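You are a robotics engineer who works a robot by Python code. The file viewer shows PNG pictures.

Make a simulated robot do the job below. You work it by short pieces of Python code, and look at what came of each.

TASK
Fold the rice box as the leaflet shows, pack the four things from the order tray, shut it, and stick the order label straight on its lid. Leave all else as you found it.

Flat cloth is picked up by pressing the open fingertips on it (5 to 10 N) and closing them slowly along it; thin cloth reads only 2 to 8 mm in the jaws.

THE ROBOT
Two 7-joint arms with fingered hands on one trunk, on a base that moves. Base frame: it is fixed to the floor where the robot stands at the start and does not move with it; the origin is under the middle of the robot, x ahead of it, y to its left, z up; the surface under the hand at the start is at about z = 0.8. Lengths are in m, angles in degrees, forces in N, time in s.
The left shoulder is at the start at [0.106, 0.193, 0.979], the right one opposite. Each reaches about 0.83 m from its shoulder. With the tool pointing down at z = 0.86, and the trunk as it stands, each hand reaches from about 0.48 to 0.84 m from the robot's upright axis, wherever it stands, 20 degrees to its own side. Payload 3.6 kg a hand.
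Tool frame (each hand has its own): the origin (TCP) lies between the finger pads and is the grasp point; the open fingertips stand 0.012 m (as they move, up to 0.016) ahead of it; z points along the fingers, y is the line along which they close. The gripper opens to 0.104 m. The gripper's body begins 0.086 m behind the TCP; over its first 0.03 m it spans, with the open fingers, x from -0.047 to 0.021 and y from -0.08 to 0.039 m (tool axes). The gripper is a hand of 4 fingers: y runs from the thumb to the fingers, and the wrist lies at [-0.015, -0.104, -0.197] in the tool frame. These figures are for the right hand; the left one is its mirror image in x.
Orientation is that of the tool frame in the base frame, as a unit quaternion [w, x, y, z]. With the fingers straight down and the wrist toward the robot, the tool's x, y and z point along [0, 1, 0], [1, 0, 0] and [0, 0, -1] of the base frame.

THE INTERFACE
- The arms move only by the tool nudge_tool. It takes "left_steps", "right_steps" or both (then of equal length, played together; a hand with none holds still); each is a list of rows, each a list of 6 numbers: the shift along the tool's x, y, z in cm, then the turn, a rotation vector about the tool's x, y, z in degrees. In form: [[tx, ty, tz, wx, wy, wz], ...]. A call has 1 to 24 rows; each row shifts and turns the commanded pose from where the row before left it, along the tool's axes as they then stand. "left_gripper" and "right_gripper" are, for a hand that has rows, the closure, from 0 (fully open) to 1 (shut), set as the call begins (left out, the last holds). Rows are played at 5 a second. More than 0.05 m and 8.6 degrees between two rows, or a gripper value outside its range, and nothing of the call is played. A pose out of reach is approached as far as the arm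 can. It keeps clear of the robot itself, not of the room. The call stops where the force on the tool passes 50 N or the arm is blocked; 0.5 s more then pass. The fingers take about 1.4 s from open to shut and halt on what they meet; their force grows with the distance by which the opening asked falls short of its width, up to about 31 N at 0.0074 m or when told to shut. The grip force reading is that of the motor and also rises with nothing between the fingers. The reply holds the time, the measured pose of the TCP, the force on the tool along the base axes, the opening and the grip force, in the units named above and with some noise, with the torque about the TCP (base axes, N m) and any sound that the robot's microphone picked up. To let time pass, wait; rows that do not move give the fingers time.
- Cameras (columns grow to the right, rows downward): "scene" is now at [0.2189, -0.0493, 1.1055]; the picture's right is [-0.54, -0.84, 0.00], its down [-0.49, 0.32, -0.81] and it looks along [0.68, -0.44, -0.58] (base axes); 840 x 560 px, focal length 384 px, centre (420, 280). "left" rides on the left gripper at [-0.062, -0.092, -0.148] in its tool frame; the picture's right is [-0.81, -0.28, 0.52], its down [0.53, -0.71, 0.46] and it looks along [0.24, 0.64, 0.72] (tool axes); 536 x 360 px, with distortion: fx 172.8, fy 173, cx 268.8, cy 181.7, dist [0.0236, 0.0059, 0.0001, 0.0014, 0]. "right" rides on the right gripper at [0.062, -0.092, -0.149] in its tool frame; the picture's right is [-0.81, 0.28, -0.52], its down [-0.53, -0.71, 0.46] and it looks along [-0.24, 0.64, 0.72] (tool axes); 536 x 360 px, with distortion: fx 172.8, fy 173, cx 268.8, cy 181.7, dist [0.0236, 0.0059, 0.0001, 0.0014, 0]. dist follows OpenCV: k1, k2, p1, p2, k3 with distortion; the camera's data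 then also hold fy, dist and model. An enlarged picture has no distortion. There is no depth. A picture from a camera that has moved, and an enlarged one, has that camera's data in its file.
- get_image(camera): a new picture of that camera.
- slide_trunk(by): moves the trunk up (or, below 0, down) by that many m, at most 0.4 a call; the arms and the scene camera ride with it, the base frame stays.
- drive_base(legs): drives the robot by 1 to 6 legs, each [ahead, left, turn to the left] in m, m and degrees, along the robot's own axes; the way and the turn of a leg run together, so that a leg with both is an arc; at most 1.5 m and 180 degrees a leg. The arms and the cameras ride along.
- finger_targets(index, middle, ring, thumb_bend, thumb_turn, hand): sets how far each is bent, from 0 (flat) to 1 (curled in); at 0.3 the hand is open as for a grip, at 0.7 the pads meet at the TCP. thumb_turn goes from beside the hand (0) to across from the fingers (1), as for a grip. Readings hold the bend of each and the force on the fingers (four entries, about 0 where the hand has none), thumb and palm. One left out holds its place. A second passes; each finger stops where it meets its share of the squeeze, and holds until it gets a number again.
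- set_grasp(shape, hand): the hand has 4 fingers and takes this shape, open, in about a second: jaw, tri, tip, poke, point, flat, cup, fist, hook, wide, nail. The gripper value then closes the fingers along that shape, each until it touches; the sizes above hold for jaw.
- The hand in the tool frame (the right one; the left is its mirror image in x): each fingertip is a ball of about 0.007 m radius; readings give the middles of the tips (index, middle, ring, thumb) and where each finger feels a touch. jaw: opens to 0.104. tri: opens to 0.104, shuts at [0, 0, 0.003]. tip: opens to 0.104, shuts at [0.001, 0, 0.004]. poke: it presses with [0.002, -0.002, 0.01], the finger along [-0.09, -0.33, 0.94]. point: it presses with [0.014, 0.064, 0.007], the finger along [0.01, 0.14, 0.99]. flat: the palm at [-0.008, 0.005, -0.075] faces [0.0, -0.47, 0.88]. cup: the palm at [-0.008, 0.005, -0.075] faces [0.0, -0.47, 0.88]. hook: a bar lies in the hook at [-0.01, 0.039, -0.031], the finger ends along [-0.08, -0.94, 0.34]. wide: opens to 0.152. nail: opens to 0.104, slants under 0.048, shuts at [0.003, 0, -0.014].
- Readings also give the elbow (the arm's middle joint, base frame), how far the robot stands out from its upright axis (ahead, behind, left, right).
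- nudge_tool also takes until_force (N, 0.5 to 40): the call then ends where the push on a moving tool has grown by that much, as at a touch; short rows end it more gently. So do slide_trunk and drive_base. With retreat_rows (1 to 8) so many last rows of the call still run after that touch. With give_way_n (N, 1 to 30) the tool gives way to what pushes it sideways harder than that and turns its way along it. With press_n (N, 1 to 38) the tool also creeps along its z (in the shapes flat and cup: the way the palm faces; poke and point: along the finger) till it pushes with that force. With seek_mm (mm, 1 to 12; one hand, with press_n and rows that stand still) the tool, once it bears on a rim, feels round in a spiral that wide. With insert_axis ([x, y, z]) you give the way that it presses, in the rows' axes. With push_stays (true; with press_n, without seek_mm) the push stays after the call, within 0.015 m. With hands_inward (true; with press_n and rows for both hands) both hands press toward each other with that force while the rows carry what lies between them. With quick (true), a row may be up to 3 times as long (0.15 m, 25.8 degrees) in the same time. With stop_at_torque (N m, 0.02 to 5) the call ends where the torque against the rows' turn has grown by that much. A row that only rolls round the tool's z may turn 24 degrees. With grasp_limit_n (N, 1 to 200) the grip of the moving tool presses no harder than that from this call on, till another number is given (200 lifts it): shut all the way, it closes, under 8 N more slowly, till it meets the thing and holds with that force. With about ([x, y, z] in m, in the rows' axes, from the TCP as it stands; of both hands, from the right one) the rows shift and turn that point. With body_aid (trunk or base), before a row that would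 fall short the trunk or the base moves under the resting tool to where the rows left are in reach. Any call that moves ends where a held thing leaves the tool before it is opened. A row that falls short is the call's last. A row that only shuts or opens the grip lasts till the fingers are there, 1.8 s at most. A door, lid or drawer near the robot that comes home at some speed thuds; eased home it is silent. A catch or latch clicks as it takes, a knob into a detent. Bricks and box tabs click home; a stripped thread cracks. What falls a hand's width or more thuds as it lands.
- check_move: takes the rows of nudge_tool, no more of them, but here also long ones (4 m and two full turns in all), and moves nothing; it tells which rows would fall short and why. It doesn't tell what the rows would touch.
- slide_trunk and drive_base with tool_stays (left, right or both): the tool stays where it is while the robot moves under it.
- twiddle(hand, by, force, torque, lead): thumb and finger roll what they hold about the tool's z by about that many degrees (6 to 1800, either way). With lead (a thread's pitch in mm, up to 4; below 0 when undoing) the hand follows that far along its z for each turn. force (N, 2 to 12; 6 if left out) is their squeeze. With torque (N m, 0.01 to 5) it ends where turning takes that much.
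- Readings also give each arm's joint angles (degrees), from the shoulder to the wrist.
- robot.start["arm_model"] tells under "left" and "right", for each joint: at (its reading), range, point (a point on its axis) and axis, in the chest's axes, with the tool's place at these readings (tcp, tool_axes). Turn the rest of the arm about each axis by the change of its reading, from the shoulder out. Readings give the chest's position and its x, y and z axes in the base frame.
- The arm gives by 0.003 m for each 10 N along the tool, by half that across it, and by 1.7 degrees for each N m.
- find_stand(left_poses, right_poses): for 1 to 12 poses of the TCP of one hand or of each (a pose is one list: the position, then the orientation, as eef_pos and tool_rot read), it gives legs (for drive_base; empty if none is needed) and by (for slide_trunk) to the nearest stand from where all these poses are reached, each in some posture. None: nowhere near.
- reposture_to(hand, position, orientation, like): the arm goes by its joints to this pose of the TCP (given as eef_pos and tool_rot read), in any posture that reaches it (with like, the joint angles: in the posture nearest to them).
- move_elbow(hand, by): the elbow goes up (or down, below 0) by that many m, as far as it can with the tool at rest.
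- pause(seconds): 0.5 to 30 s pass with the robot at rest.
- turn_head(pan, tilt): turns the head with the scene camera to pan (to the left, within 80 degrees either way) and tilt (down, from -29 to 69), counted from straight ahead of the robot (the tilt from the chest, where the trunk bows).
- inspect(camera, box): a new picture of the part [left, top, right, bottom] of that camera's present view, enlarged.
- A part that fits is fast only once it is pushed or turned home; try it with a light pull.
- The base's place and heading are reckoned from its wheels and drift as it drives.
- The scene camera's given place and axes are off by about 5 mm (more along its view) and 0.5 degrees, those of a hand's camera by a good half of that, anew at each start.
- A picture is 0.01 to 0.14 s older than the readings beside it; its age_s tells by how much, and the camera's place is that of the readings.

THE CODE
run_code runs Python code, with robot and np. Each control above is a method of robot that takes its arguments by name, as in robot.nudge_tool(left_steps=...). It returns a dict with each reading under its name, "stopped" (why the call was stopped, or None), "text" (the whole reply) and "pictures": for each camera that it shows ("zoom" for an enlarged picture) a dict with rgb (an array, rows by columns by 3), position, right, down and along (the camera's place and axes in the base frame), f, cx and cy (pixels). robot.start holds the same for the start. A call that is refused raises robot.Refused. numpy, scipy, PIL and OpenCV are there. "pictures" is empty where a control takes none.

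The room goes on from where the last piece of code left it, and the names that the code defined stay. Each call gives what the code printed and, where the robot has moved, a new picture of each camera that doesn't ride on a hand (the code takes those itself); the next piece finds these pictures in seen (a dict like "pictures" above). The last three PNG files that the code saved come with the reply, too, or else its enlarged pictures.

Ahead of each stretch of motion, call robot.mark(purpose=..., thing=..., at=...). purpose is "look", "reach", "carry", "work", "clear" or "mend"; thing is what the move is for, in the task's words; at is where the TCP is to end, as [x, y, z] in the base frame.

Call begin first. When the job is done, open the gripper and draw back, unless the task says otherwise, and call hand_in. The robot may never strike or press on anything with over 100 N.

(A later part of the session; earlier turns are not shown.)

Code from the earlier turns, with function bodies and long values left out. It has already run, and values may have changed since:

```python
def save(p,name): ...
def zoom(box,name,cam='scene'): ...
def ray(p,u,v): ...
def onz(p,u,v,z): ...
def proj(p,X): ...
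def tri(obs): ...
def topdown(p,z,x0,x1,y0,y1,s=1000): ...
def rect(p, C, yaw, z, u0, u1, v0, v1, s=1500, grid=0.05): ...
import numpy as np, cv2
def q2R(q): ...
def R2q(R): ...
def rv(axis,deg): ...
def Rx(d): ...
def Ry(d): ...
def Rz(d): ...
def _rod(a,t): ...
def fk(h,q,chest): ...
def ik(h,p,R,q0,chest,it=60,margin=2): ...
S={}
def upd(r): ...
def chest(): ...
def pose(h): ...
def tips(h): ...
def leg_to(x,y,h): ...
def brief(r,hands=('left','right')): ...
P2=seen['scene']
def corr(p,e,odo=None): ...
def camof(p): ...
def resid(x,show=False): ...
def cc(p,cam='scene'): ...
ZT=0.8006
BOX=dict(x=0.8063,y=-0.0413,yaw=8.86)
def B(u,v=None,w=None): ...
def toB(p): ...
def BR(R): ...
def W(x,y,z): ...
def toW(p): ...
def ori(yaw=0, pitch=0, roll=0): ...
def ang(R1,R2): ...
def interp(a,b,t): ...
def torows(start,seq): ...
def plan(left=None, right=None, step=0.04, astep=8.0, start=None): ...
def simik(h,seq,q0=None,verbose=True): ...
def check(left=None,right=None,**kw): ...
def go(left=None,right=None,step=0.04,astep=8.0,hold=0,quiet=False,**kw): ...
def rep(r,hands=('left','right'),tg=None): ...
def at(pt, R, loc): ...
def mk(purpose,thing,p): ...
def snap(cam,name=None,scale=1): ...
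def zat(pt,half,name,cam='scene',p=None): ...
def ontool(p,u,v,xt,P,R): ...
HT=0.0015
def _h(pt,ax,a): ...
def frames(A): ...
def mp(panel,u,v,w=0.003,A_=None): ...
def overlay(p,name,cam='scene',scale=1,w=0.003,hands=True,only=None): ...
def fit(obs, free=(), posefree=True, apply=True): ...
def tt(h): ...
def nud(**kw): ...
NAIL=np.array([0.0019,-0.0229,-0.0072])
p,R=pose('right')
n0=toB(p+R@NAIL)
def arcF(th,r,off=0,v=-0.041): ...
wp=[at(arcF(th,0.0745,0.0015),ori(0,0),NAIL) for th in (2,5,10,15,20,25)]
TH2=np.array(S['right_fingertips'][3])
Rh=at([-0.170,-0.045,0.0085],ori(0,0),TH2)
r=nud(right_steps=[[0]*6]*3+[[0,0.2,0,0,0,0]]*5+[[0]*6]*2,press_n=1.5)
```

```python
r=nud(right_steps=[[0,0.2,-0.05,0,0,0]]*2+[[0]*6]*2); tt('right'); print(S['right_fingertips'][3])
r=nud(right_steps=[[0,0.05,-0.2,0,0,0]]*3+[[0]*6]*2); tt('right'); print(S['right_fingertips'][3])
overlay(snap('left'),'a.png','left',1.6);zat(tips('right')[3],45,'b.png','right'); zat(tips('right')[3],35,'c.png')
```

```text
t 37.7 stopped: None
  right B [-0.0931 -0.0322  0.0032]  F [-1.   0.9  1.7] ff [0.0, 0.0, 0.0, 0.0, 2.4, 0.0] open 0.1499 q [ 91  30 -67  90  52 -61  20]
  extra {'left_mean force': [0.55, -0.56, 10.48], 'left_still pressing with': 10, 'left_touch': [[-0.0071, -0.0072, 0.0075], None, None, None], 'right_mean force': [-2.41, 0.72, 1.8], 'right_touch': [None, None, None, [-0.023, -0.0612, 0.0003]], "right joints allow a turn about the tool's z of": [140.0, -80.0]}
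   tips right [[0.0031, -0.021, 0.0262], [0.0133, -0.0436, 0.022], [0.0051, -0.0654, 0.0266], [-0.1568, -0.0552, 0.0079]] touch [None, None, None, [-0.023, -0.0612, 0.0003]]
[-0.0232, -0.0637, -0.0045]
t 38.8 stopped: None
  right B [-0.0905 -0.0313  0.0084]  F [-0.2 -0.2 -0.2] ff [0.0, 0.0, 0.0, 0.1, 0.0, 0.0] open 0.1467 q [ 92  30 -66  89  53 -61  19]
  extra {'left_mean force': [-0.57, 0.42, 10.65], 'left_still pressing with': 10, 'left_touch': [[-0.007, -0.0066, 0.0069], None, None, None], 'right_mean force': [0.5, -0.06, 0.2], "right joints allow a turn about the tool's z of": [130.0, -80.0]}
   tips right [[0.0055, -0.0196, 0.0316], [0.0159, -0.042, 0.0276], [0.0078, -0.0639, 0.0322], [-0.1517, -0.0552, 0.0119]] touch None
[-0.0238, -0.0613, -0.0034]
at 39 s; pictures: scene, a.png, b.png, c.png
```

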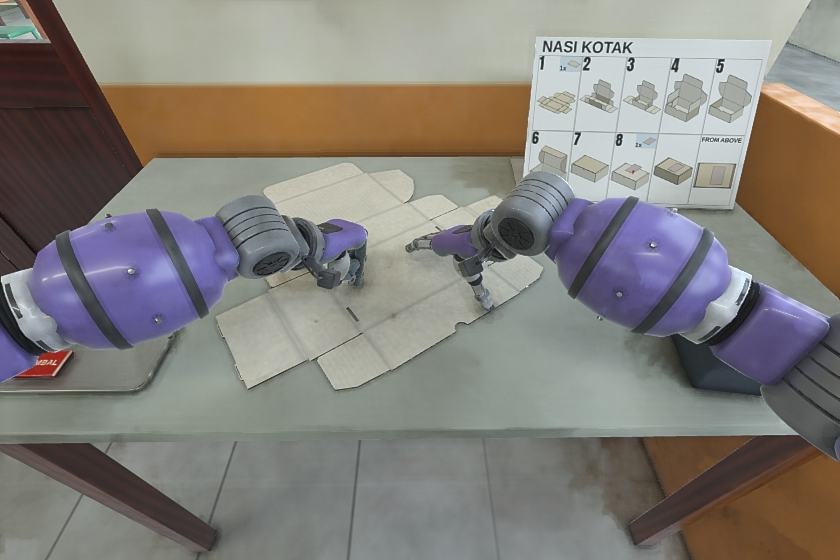

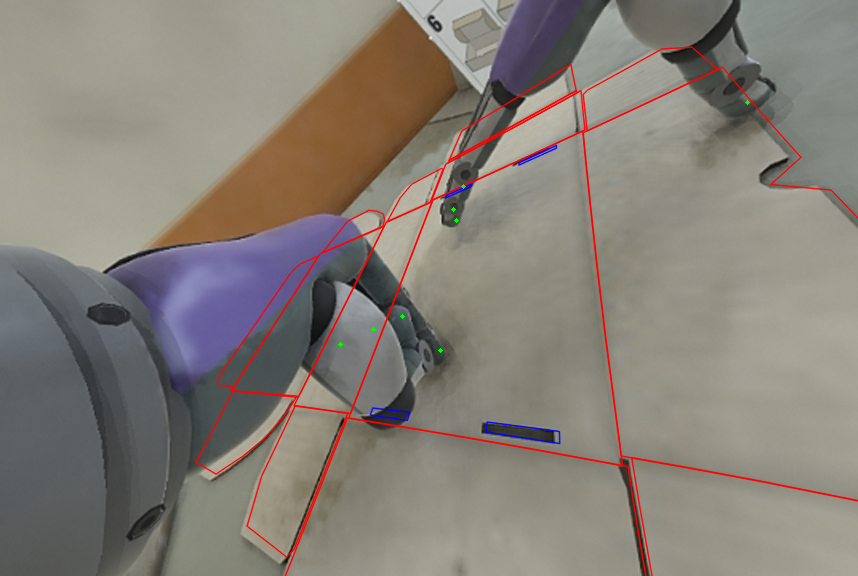

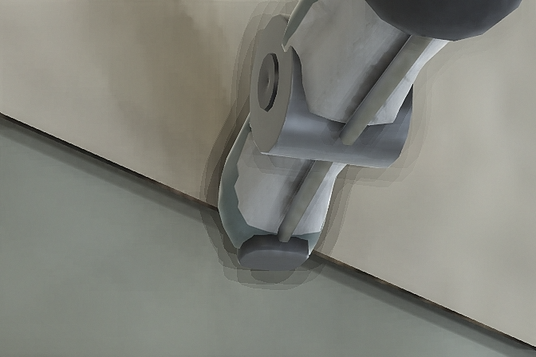

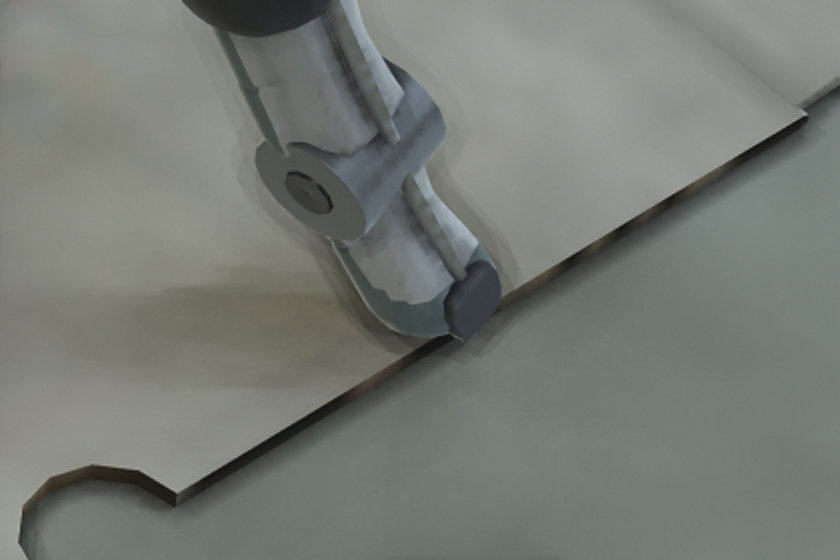

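```python
p=snap('scene'); q=cc(p)
e1=zoom([150,400,270,480],'a.png'); 
for n,uv,z in (('trayFR',(148,390),.808),('trayR',(163,365),.808),('trayBR',(236,225),.808),('prnFL',(690,388),.8),('prnBL',(667,326),.8),('label',(756,385),.87)):
    print(n,toW(onz(cc(P2),*uv,z)))
g=cv2.cvtColor(p['rgb'],cv2.COLOR_RGB2GRAY).astype(float)
for u in (100,210,400,600,700):
    print(u,np.round(g[426:448,u-5:u+5].mean(1)).astype(int), toW(onz(q,u,433,ZT)),toW(onz(q,u,441,ZT)))
print(toW(onz(q,300,158,ZT)),toW(onz(q,500,157,ZT)), toW(B(0,0,0)))
overlay(p,'b.png','scene',1.5)
```

```text
trayFR [0.4308 0.3454 0.808 ]
trayR [0.4676 0.3441 0.808 ]
trayBR [0.7778 0.3542 0.808 ]
prnFL [ 0.4423 -0.3482  0.8   ]
prnBL [ 0.5442 -0.3643  0.8   ]
label [ 0.4063 -0.3684  0.87  ]
100 [134 135 136 136 136 146 149 141 134 120 120 119 116 113 111 109 114 126 125 127 128 122] [0.3774 0.3762 0.8006] [0.368  0.3706 0.8006]
210 [142 142 142 143 142 144 133 136 132 131 130 130 130 131 131 128 128 129 128 129 130 130] [0.3781 0.2471 0.8006] [0.3688 0.2434 0.8006]
400 [136 135 132 131 114 112 112 112 113 112 113 114 114 114 116 117 118 119 121 123 124 124] [0.3794 0.0242 0.8006] [0.3701 0.0238 0.8006]
600 [165 167 160 148 147 148 147 143 141 142 154  74  72  77  78  77  79  81  83  84  85  86] [ 0.3808 -0.2105  0.8006] [ 0.3714 -0.2074  0.8006]
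700 [149 147 143 142 141 140 137 137 138 139  67  66  68  68  69  70  70  72  72  71  72  72] [ 0.3815 -0.3278  0.8006] [ 0.3721 -0.323   0.8006]
[1.0539 0.2956 0.8006] [ 1.0617 -0.1899  0.8006] [0.6593 0.0325 0.8006]
at 39 s; pictures: a.png, b.png
```

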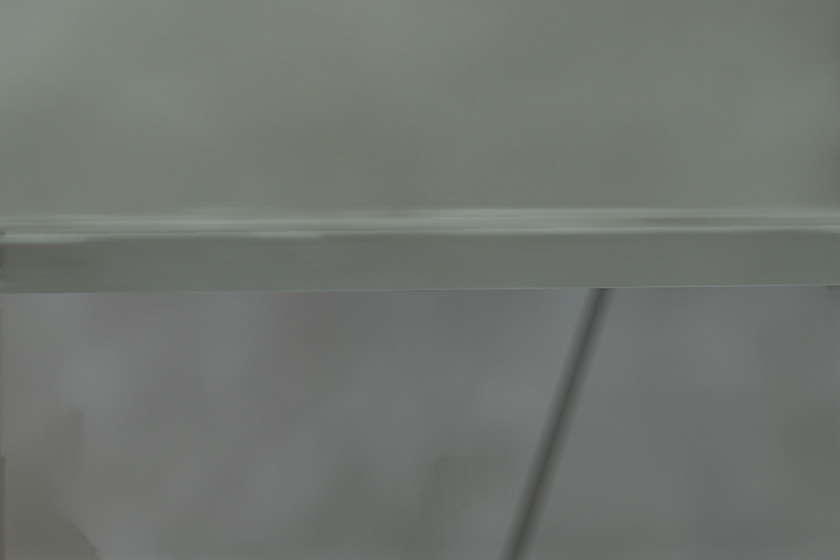

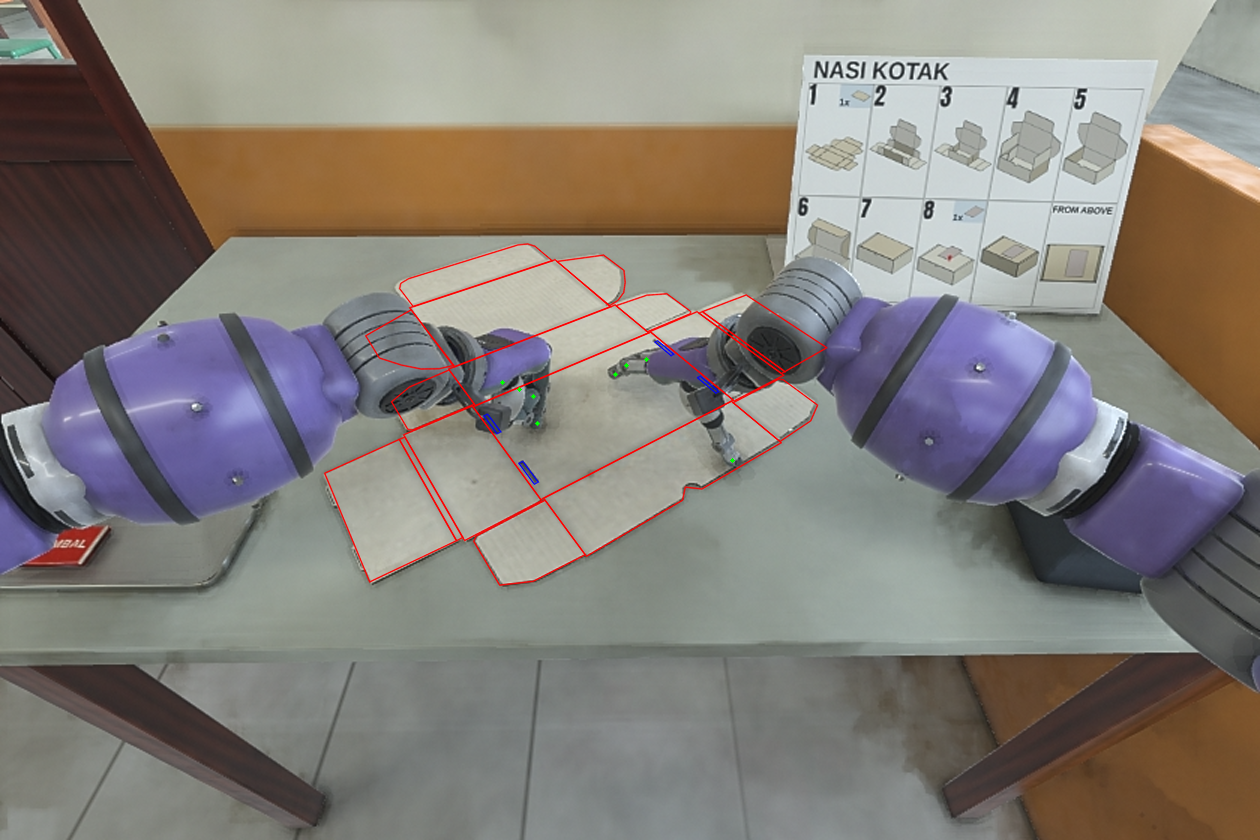

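```python
TE=dict(p=W(0.381,0,0),yaw=-24.7)
keep=dict(BOX)
FL={'left':np.array([0.011,0.1063,-0.0193]),'right':np.array([-0.011,0.1063,-0.0193])}
THk={'right':np.array([0.0019,-0.028,-0.0156]),'left':np.array([-0.0019,-0.028,-0.0156])}
for d in (0.0,0.06,0.12):
    c=W(0.431+d,0.02,0); BOX.update(x=c[0],y=c[1],yaw=-24.7); print('back off',d)
    T=[('right','hook front',at([-0.175,-0.04,-0.012],ori(0,15),THk['right'])),
       ('right','hook front30',at([-0.175,-0.04,-0.012],ori(30,15),THk['right'])),
       ('right','over',at([-0.055,-0.04,0.06],ori(0,0),THk['right'])),
       ('left','hold',at([0.035,0.06,0.01],ori(-85,0),FL['left'])),
       ('left','spat',at([0.18,0.09,0.01],ori(-75,5),FL['left'])),
       ('left','spat up',at([0.05,0.09,0.10],ori(-85,0),FL['left'])),
       ('left','side hook',at([-0.063,0.30,-0.012],ori(-70,5),THk['left'])),
       ('right','side hook',at([-0.063,-0.30,-0.012],ori(70,5),THk['right'])),
       ('right','side up',at([0,-0.12,0.15],ori(90,0),THk['right'])),
       ('right','side in',at([0,-0.12,0.02],ori(90,0),[0,0,0]))]
    for h,n,(p,R) in T:
        q,e,a,pts=ik(h,p,R,[95,43,-70,105,50,-55,30],chest()); print('  ',h,n,np.round(q).astype(int),round(e,3),round(a,1),'elbow',toW(pts[3]),'wrist',toW(pts[5]))
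BOX.update(keep)
```

```text
back off 0.0
   right hook front [  50   25  -91  142  -38 -113   74] 0.009 1.2 elbow [ 0.1717 -0.2999  0.838 ] wrist [ 0.1358 -0.03    0.9366]
   right hook front30 [ 57  39 -92 142 -24 -80  66] 0.035 1.8 elbow [ 0.19   -0.3671  0.8813] wrist [ 0.1674 -0.0801  0.9125]
   right over [  86   27  -75  136   26 -111   85] 0.0 0.0 elbow [ 0.319  -0.314   0.9562] wrist [ 0.3001 -0.0382  1.0422]
   left hold [ 90  65 -75 107 103 -55 -54] 0.0 0.0 elbow [0.2207 0.4604 1.0426] wrist [0.4488 0.2906 0.9885]
   left spat [ 92  50 -69  74 110 -60 -65] 0.0 0.0 elbow [0.2791 0.4103 1.0163] wrist [0.5533 0.3301 0.9694]
   left spat up [ 98  68 -68 106 110 -68 -53] 0.0 0.0 elbow [0.2153 0.4695 1.0715] wrist [0.4635 0.3207 1.0785]
   left side hook [ 78  89 -77 113 123 -39 -73] 0.0 0.0 elbow [0.1101 0.5021 1.1001] wrist [0.3483 0.4115 0.9628]
   right side hook [ 80  84 -77 117 112 -37 -61] 0.0 0.0 elbow [ 0.1269 -0.5022  1.0834] wrist [ 0.3564 -0.3731  0.963 ]
   right side up [108  50 -70 115 103 -69 -29] 0.0 0.0 elbow [ 0.2968 -0.4152  1.074 ] wrist [ 0.4498 -0.1764  1.1324]
   right side in [ 96  54 -77 112  96 -58 -41] 0.0 0.0 elbow [ 0.2679 -0.4302  1.0352] wrist [ 0.4483 -0.2044  1.0179]
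back off 0.06
   right hook front [  64   29  -88  140  -20 -109   81] 0.0 0.0 elbow [ 0.2317 -0.3188  0.8745] wrist [ 0.1957 -0.0401  0.9442]
   right hook front30 [ 64  42 -83 142  -8 -75  63] 0.007 0.1 elbow [ 0.2148 -0.3828  0.9078] wrist [ 0.2252 -0.0951  0.9394]
   right over [  89   28  -73  125   29 -102   79] 0.0 0.0 elbow [ 0.3275 -0.3173  0.9724] wrist [ 0.3601 -0.0382  1.0422]
   left hold [ 93  56 -73  92 105 -61 -59] 0.0 0.0 elbow [0.2598 0.432  1.0306] wrist [0.5088 0.2906 0.9885]
   left spat [ 97  36 -67  49 111 -68 -75] 0.0 0.0 elbow [0.3285 0.3523 1.0163] wrist [0.6133 0.3301 0.9694]
   left spat up [101  58 -68  91 110 -73 -58] 0.0 0.0 elbow [0.2605 0.4407 1.0622] wrist [0.5234 0.3208 1.0785]
   left side hook [ 80  79 -72 102 120 -46 -70] 0.0 0.0 elbow [0.1513 0.4919 1.0689] wrist [0.4083 0.4114 0.9628]
   right side hook [ 83  75 -73 105 112 -45 -61] 0.0 0.0 elbow [ 0.1679 -0.4885  1.0564] wrist [ 0.4165 -0.3731  0.9629]
   right side up [109  43 -70 100 104 -73 -37] 0.0 0.0 elbow [ 0.3213 -0.3878  1.0729] wrist [ 0.5099 -0.1763  1.1322]
   right side in [ 98  46 -76  97 101 -63 -49] 0.0 0.0 elbow [ 0.2969 -0.4017  1.0306] wrist [ 0.5083 -0.2043  1.0178]
back off 0.12
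   right hook front [  68   30  -82  133  -11 -101   80] 0.0 0.0 elbow [ 0.2529 -0.3248  0.8925] wrist [ 0.2557 -0.0399  0.9442]
   right hook front30 [ 69  42 -78 135   2 -69  60] 0.0 0.0 elbow [ 0.2367 -0.3833  0.9242] wrist [ 0.2809 -0.0978  0.9442]
   right over [ 93  27 -71 112  31 -94  72] 0.0 0.0 elbow [ 0.3381 -0.31    0.9855] wrist [ 0.4201 -0.0382  1.0422]
   left hold [ 96  45 -72  74 107 -67 -67] 0.0 0.0 elbow [0.3003 0.3927 1.0237] wrist [0.5688 0.2905 0.9885]
   left spat [106  15 -64   5 110 -76 -95] 0.023 0.7 elbow [0.3808 0.2447 1.0485] wrist [0.6491 0.3224 0.9726]
   left spat up [104  47 -68  71 109 -78 -65] 0.0 0.0 elbow [0.3058 0.4003 1.0603] wrist [0.5835 0.3207 1.0785]
   left side hook [ 84  69 -69  88 118 -53 -69] 0.0 0.0 elbow [0.1965 0.4715 1.0421] wrist [0.4683 0.4114 0.9628]
   right side hook [ 86  65 -70  91 113 -52 -63] 0.0 0.0 elbow [ 0.2115 -0.4656  1.034 ] wrist [ 0.4765 -0.373   0.9629]
   right side up [111  35 -70  82 106 -77 -47] 0.0 0.0 elbow [ 0.3465 -0.3517  1.0761] wrist [ 0.5699 -0.1763  1.1322]
   right side in [100  38 -74  79 104 -68 -58] 0.0 0.0 elbow [ 0.327  -0.3639  1.0293] wrist [ 0.5683 -0.2044  1.0179]
at 39 s; pictures: none, as the robot has not moved
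```

```python
Lh=at([0.035,0.07,0.05],ori(-85,0),FL['left']); Rh=at([0.0,-0.125,0.05],ori(20,-6),FL['right'])
mk('reach','rice box blank',Rh)
pl,Rl=pose('left'); pr,Rr=pose('right')
r=go([(pl+[0,0,0.02],Rl),Lh],[(pr+[0,0,0.02],Rr),Rh])
r=robot.set_grasp(shape='flat',hand='left'); upd(r); print(S['left_fingertips'],S['left_bend'])
r=robot.finger_targets(thumb_bend=0.82,hand='right'); upd(r); print(S['right_fingertips'],S['right_bend'],S['left_fingertips'],S['left_bend'])
snap('left','a.png',1.6); zat(tips('right')[3],60,'c.png')
```

```text
t 40.5 stopped: None
  left B [0.0168 0.1764 0.0245] err 0.0067 0.6 F [-0.4 -0.4  0.4] ff [0.0, 0.1, 0.0, 0.0, 0.1, 0.0] open 0.0002 q [101  55 -79  94  88 -50 -16]
  right B [-0.107  -0.1494  0.0416] err 0.0029 0.3 F [ 0.1  0.8 -0.7] ff [0.0, 0.0, 0.0, 0.0, 0.1, 0.1] open 0.1466 q [101  29 -61  60  81 -70 -33]
  extra {"left joints allow a turn about the tool's z of": [110.0, -190.0], "right joints allow a turn about the tool's z of": [140.0, -20.0]}
[[-0.0097, 0.0908, -0.0174], [0.0116, 0.1042, -0.017], [0.0315, 0.0895, -0.0164], [-0.0434, 0.0556, -0.0479]] [0.04, 0.02, 0.07, 0.35, 0.18]
[[0.0115, 0.096, -0.0234], [-0.011, 0.1063, -0.0193], [-0.0328, 0.0982, -0.0239], [-0.0042, -0.0003, 0.0022]] [0.01, 0.0, 0.0, 0.78, 0.95] [[-0.0106, 0.0946, -0.021], [0.0113, 0.1061, -0.0186], [0.0322, 0.0965, -0.0245], [-0.0414, 0.0568, -0.0472]] [0.01, 0.0, 0.01, 0.32, 0.0]
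at 43 s; pictures: scene, a.png, c.png
```

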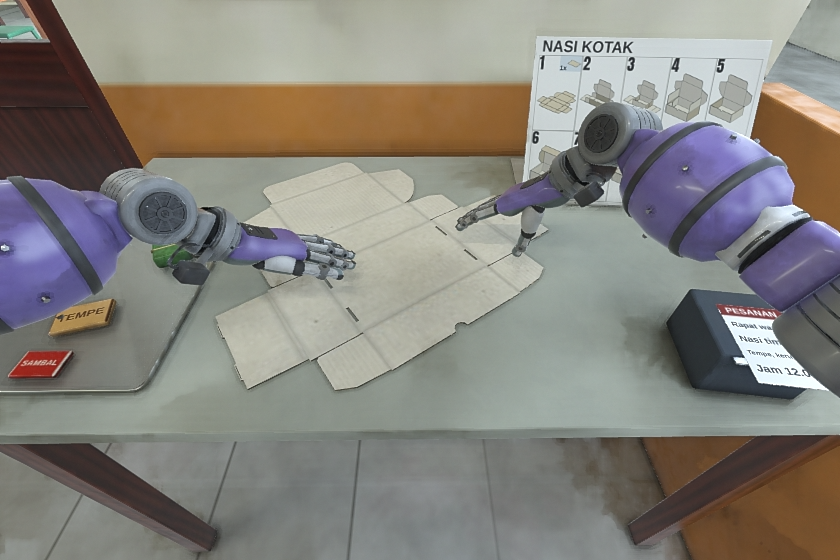

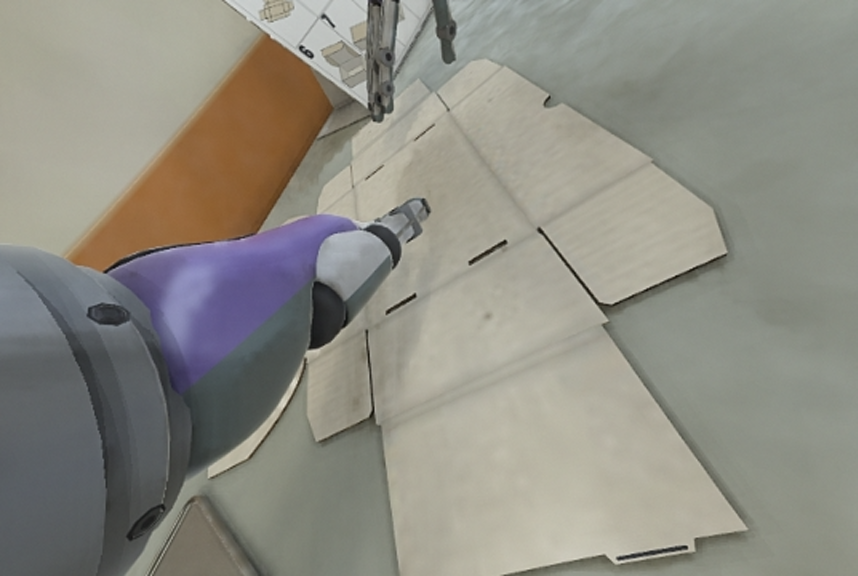

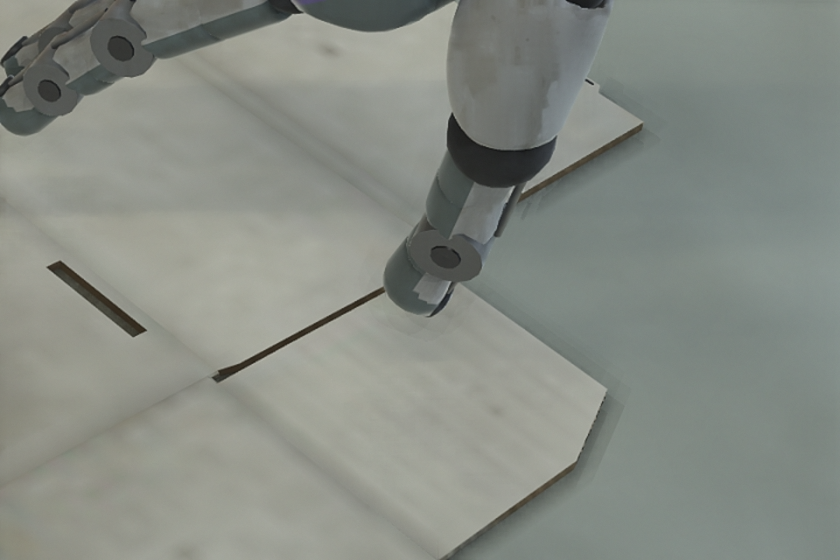

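```python
r=robot.finger_targets(thumb_bend=1.0,hand='right'); upd(r); print(S['right_fingertips'],S['right_bend'])
Lh=at([0.035,0.07,0.014],ori(-85,0),FL['left']); Rh=at([0.0,-0.125,0.014],ori(20,0),FL['right'])
Lh2=at([0.035,0.07,0.003],ori(-85,0),FL['left']); Rh2=at([0.0,-0.125,0.003],ori(20,0),FL['right'])
print(toB(Rh2[0]+Rh2[1]@np.array(S['right_fingertips'][3])))
if S['right_fingertips'][3][2]<-0.03:
    r=go([Lh,Lh2],[Rh,Rh2],step=[0.02,0.005],hold=2); tt('left'); tt('right')
```

```text
[[0.0115, 0.096, -0.0234], [-0.011, 0.1063, -0.0193], [-0.0328, 0.0982, -0.0239], [0.0065, 0.0355, -0.0311]] [0.01, 0.0, 0.0, 1.0, 0.81]
[-0.0725 -0.1328  0.0148]
t 45.8 stopped: None
  left B [ 0.0135  0.1746 -0.0145] err 0.0022 0.3 F [0.5 1.3 3.3] ff [0.5, 2.6, 0.0, 0.0, 0.0, 0.0] open 0.0002 q [ 96  53 -80  91  86 -44 -18]
  right B [-0.0995 -0.152  -0.0116] err 0.0064 0.6 F [0.8 1.7 7.7] ff [0.0, 1.3, 0.1, 0.0, 6.5, 0.1] open 0.0541 q [ 93  28 -58  55  84 -60 -42]
  extra {'left_mean force': [0.02, 0.54, 2.66], 'left_touch': [[-0.0128, 0.0952, -0.0162], [0.0109, 0.1074, -0.0162], None, None], 'right_mean force': [0.07, 2.06, 5.4], 'right_touch': [None, [-0.0105, 0.1056, -0.0132], None, [0.0043, 0.026, -0.0135]], "left joints allow a turn about the tool's z of": [90.0, -210.0], "right joints allow a turn about the tool's z of": [140.0, -20.0]}
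   tips left [[0.0105, 0.0789, 0.0082], [0.034, 0.068, 0.0082], [0.0544, 0.0816, 0.0103], [-0.0225, 0.1145, 0.033]] touch [[-0.0128, 0.0952, -0.0162], [0.0109, 0.1074, -0.0162], None, None]
   tips right [[-0.0135, -0.1082, 0.0127], [0.0038, -0.1245, 0.0079], [0.0038, -0.1491, 0.0133], [-0.0738, -0.142, 0.0116]] touch [None, [-0.0105, 0.1056, -0.0132], None, [0.0043, 0.026, -0.0135]]
at 46 s; pictures: scene
```

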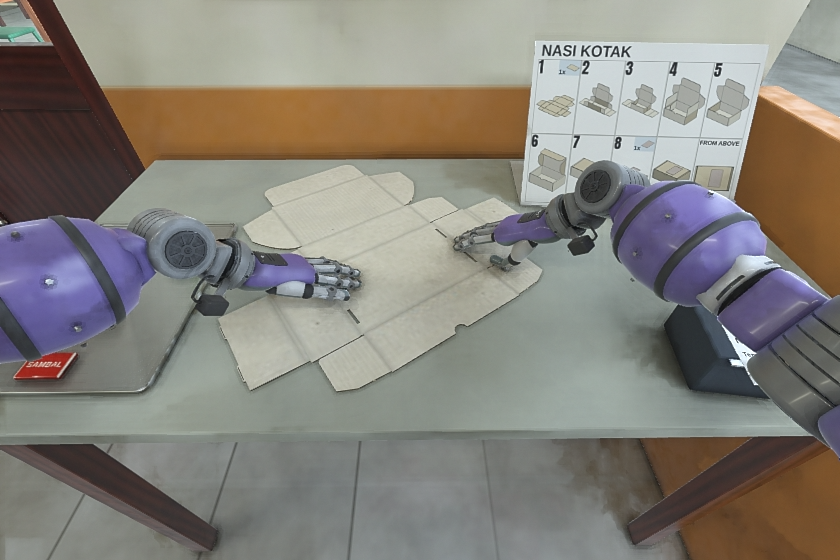

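```python
def with_box(bx,f):
    keep=dict(BOX); BOX.update(bx); o=f(); BOX.update(keep); return o
Lf=lambda: at([0.035,0.069,0.000],ori(-85,0),FL['left']); Rf=lambda: at([0.003,-0.124,-0.001],ori(20,-10),FL['right'])
r=go([Lf()],[Rf()],astep=5,hold=2); tt('left'); tt('right')
c=W(0.431+0.08,0.02,0); B0=dict(BOX); B1=dict(x=c[0],y=c[1],yaw=-24.7)
def bl(t): return {k:B0[k]+(B1[k]-B0[k])*t for k in B0}
ts=np.linspace(0,0.4,8)[1:]
mk('carry','rice box blank',with_box(bl(1),Rf))
if S['right_finger forces'][4]<1 and S['right_ft_force'][2]>2:
    r=go([with_box(bl(t),Lf) for t in ts],[with_box(bl(t),Rf) for t in ts]); 
    BOX.update(bl(0.4)); overlay(snap('scene'),'a.png','scene',1.5)
```

```text
t 47.3 stopped: None
  left B [ 0.0155  0.1727 -0.0167] err 0.0030 1.1 F [-0.7  1.9  7.7] ff [0.0, 7.3, 0.0, 0.0, 0.0, 0.1] open 0.0002 q [ 95  53 -79  90  86 -43 -18]
  right B [-0.1011 -0.1507  0.0009] err 0.0027 1.2 F [ 3.7  0.4 11.5] ff [3.0, 2.3, 0.2, 0.0, 5.6, 0.0] open 0.0637 q [ 99  23 -62  50  79 -67 -37]
  extra {'left_mean force': [-0.74, 1.05, 6.59], 'left_touch': [None, [0.0103, 0.1071, -0.0157], None, None], 'right_mean force': [0.71, -0.73, 8.82], 'right_touch': [[0.0116, 0.0966, -0.018], [-0.0102, 0.1126, -0.0218], None, [0.014, 0.0221, -0.0055]], "left joints allow a turn about the tool's z of": [90.0, -200.0], "right joints allow a turn about the tool's z of": [120.0, -10.0]}
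   tips left [[0.0111, 0.0763, 0.0105], [0.0342, 0.0667, 0.0065], [0.0557, 0.0797, 0.0097], [-0.0213, 0.1133, 0.0311]] touch [None, [0.0103, 0.1071, -0.0157], None, None]
   tips right [[-0.0135, -0.1076, 0.008], [0.01, -0.1222, 0.0094], [0.0048, -0.1483, 0.0098], [-0.0868, -0.1345, 0.0127]] touch [[0.0116, 0.0966, -0.018], [-0.0102, 0.1126, -0.0218], None, [0.014, 0.0221, -0.0055]]
at 47 s; pictures: scene
```

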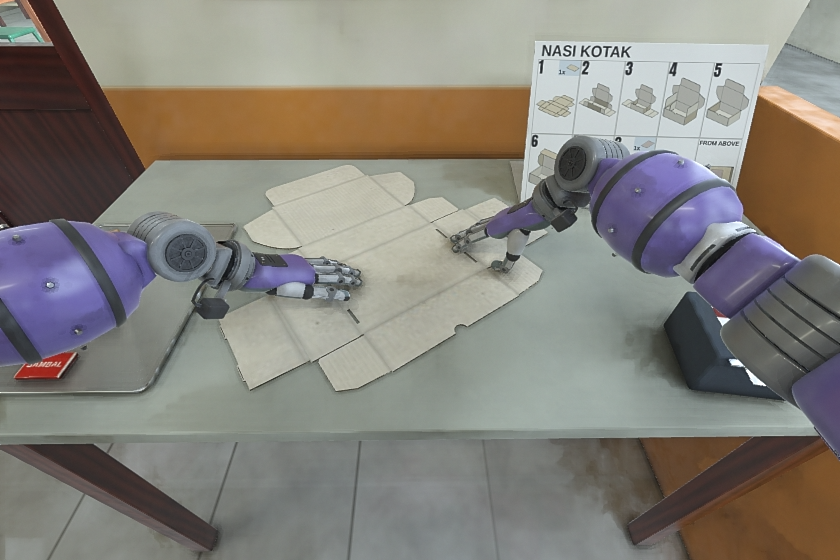

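```python
print(toW(S['right_elbow']),toW(S['left_elbow']),S['right_bend'])
r=go([with_box(bl(t),Lf) for t in ts],[with_box(bl(t),Rf) for t in ts]); 
BOX.update(bl(0.4)); tt('left');tt('right'); overlay(snap('scene'),'a.png','scene',1.5)
```

```text
[ 0.3561 -0.2964  1.0252] [0.2712 0.4217 1.0365] [0.02, 0.0, 0.0, 0.98, 0.77]
t 49.5 stopped: stopped in row 7 (right hand): the held thing left the tool; the commanded pose is now the measured one
  left B [ 0.0069  0.1918 -0.0121] err 0.0084 2.9 F [-0.2 -1.4  7.1] ff [0.0, 6.5, 0.0, 0.1, 0.0, 0.0] open 0.0002 q [ 93  55 -75  88 100 -48 -41]
  right B [-0.1825 -0.0954  0.0022] err 0.0067 3.1 F [ 1.7 -0.8  7.4] ff [0.1, 7.1, 0.0, 0.0, 0.1, 0.0] open 0.0609 q [ 89  44 -64  95  64 -64   4]
  extra {'left_touch': [None, [0.0055, 0.1008, -0.01], None, None], 'right_touch': [None, [-0.0042, 0.1032, -0.0111], None, None], "left joints allow a turn about the tool's z of": [130.0, -200.0], "right joints allow a turn about the tool's z of": [170.0, -90.0], 'stopped in row 7 (right hand)': 'the held thing left the tool; the commanded pose is now the measured one'}
   tips left [[0.0157, 0.0754, 0.018], [0.0351, 0.071, 0.0079], [0.0613, 0.0771, 0.0172], [-0.0174, 0.1123, 0.0376]] touch [None, [0.0055, 0.1008, -0.01], None, None]
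   tips right [[-0.0084, -0.1087, 0.0149], [0.001, -0.1219, 0.0054], [0.0079, -0.1501, 0.0154], [-0.0818, -0.1284, 0.015]] touch [None, [-0.0042, 0.1032, -0.0111], None, None]
at 49 s; pictures: scene, a.png
```

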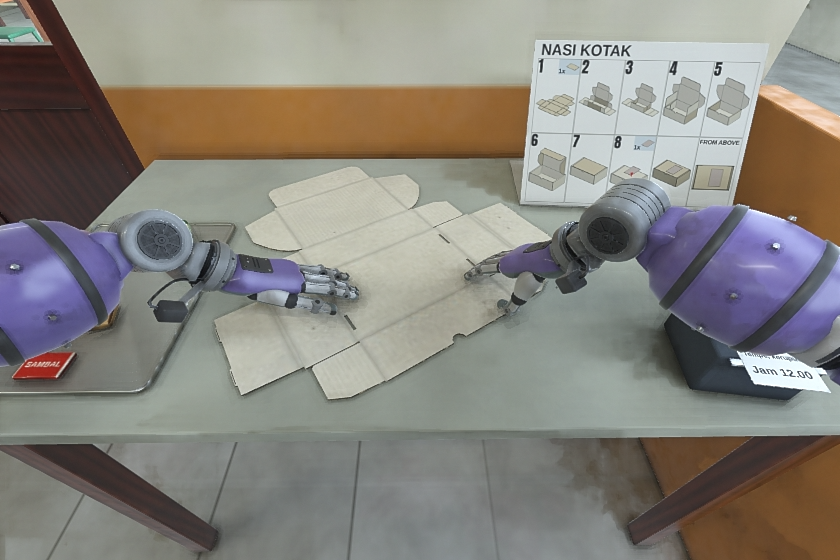

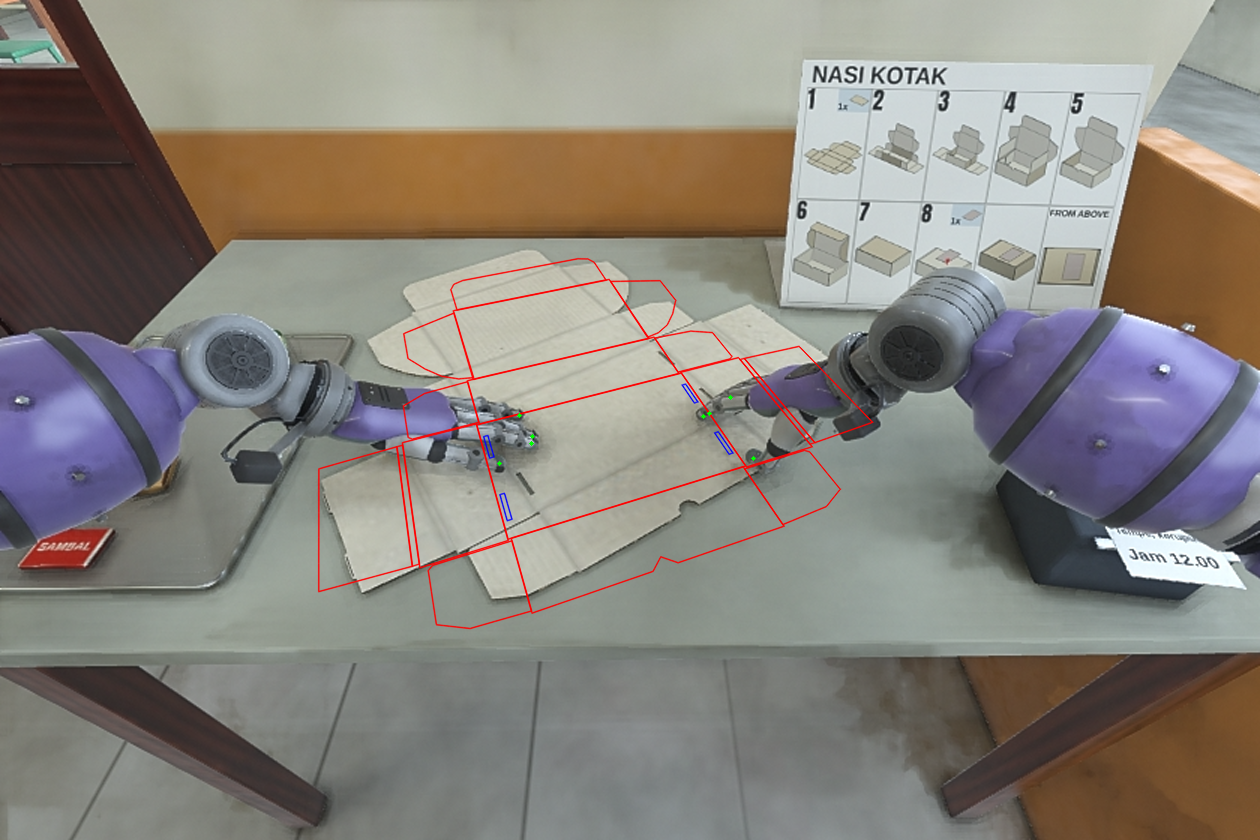

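```python
p=snap('scene')
fit([(p,'scene',('iL',-.0732,.2843),(240,394)),(p,'scene',('iL',.0732,.2843),(214,320)),(p,'scene',('iR',.0732,-.2843),(500,203)),(p,'scene',('eFL',-.139,.195),(328,398)),(p,'scene',('base',-.042,.117),(350,321)),(p,'scene',('base',.042,-.117),(443.5,238))])
print(toB(tips('left'))[1],toB(tips('right'))[1],toW(B(0,0,0)))
d=W(-0.025,0,0)-W(0,0,0)
pl,Rl=pose('left'); pr,Rr=pose('right')
r=go([(pl+d,Rl)],[(pr+d,Rr)],step=0.007); tt('left');tt('right')
overlay(snap('scene'),'a.png','scene',1.5)
```

```text
fit [ 0.8135 -0.0319  8.453 ] {} res mm [1.5 0.8 0.9 1.1 1.4 0.3]
[0.0072 0.0834 0.0079] [-0.0676 -0.0976  0.0054] [0.6472 0.0331 0.8006]
t 50.8 stopped: None
  left B [-0.0087  0.2005 -0.0114] err 0.0020 0.7 F [ 1.6 -0.8  3.5] ff [0.0, 3.7, 0.0, 0.0, 0.1, 0.1] open 0.0002 q [ 92  59 -76  95  97 -47 -37]
  right B [-0.1915 -0.0925  0.004 ] err 0.0019 1.4 F [1.1 1.  4.1] ff [0.0, 3.7, 0.0, 0.0, 0.1, 0.1] open 0.0616 q [ 88  47 -64 101  63 -66   7]
  extra {'left_touch': [None, [0.0125, 0.1037, -0.0114], None, None], 'right_touch': [None, [-0.0105, 0.1084, -0.0152], None, None], "left joints allow a turn about the tool's z of": [140.0, -180.0], "right joints allow a turn about the tool's z of": [180.0, -120.0]}
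   tips left [[-0.0311, 0.1072, 0.0175], [-0.0074, 0.0971, 0.0082], [0.0145, 0.1001, 0.0162], [-0.0557, 0.15, 0.0377]] touch [None, [0.0125, 0.1037, -0.0114], None, None]
   tips right [[-0.0949, -0.0676, 0.0145], [-0.0823, -0.0892, 0.0084], [-0.0877, -0.1114, 0.0149], [-0.1708, -0.0715, 0.0164]] touch [None, [-0.0105, 0.1084, -0.0152], None, None]
at 51 s; pictures: scene, a.png
```

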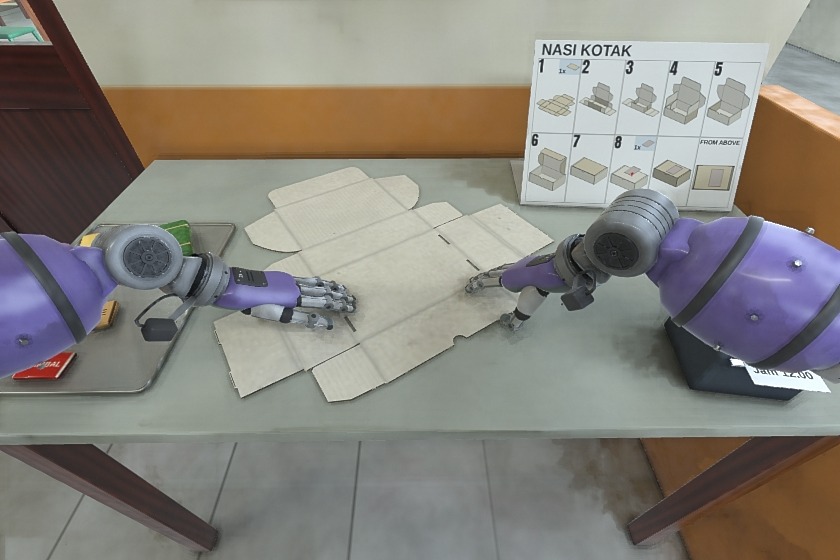

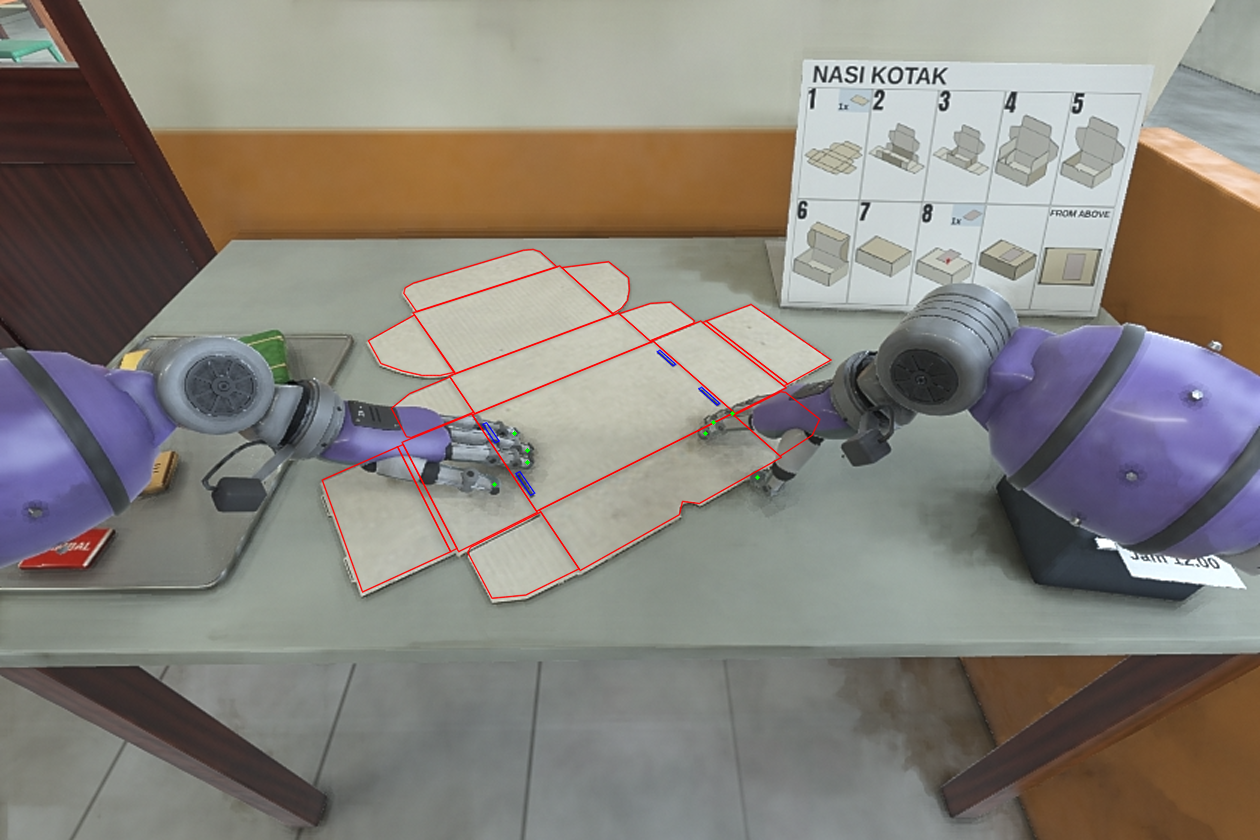

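```python
pl,Rl=pose('left'); pr,Rr=pose('right')
PT={'right':np.array([0.014,0.063,0.0]),'left':np.array([-0.014,0.063,0.0])}
BOX['x']-=0.002; BOX['y']+=0.001
Lh=at([0.098,0.208,0.045],ori(-55,6),PT['left']); Rh=at([0.098,-0.208,0.045],ori(-18,8),PT['right'])
mk('reach','rice box blank',Rh)
check([(pl+[0,0,0.04],Rl),Lh],[(pr+[0,0,0.04],Rr),Rh])
r=go([(pl+[0,0,0.045],Rl),Lh],[(pr+[0,0,0.04],Rr),Rh])
r=robot.set_grasp(shape='point',hand='left'); upd(r)
r=robot.set_grasp(shape='point',hand='right'); upd(r); print(S['right_fingertips'],S['right_bend'],S['left_fingertips'],S['left_bend'])
overlay(snap('scene'),'a.png','scene',1.5); overlay(snap('right'),'b.png','right',1.6); overlay(snap('left'),'c.png','left',1.6)
```

```text
left rows 8 worst [0. 0. 5.] q [ 94  73 -75 104  68 -39  16] elbowW [0.1905 0.4796 1.0746]
right rows 8 worst [0.     0.0017 7.    ] q [104   9 -59  28  57 -43  -1] elbowW [ 0.3804 -0.2184  1.0451]
every row is in reach
left fingertips at the last pose, as now bent (base frame): [[0.9, 0.166, 0.869], [0.924, 0.176, 0.862], [0.935, 0.195, 0.868], [0.851, 0.176, 0.887]]
right fingertips at the last pose, as now bent (base frame): [[0.966, -0.229, 0.868], [0.974, -0.254, 0.865], [0.961, -0.273, 0.868], [0.894, -0.212, 0.85]]
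t 53.5 stopped: None
  left B [0.0739 0.2672 0.0353] err 0.0031 1.2 F [ 0.1 -0.1  0.5] ff [0.1, 0.0, 0.0, 0.0, 0.1, 0.0] open 0.0002 q [ 94  72 -75 104  69 -40  15]
  right B [ 0.0325 -0.2025  0.03  ] err 0.0065 0.9 F [-0.8 -0.2 -0.1] ff [0.0, 0.0, 0.0, 0.1, 0.0, 0.0] open 0.0616 q [103   9 -58  29  57 -44   0]
  extra {"left joints allow a turn about the tool's z of": [160.0, -160.0], "right joints allow a turn about the tool's z of": [40.0, 0.0]}
[[0.0137, 0.0646, -0.0014], [-0.0082, -0.0079, -0.0529], [-0.0258, -0.0108, -0.057], [0.0189, 0.0326, -0.0269]] [0.28, 0.97, 0.96, 0.99, 0.58] [[-0.014, 0.0622, -0.0001], [0.0093, -0.0074, -0.0563], [0.025, -0.0099, -0.0631], [-0.018, 0.0309, -0.0269]] [0.29, 1.0, 1.0, 0.98, 0.87]
at 56 s; pictures: scene, a.png, b.png, c.png
```

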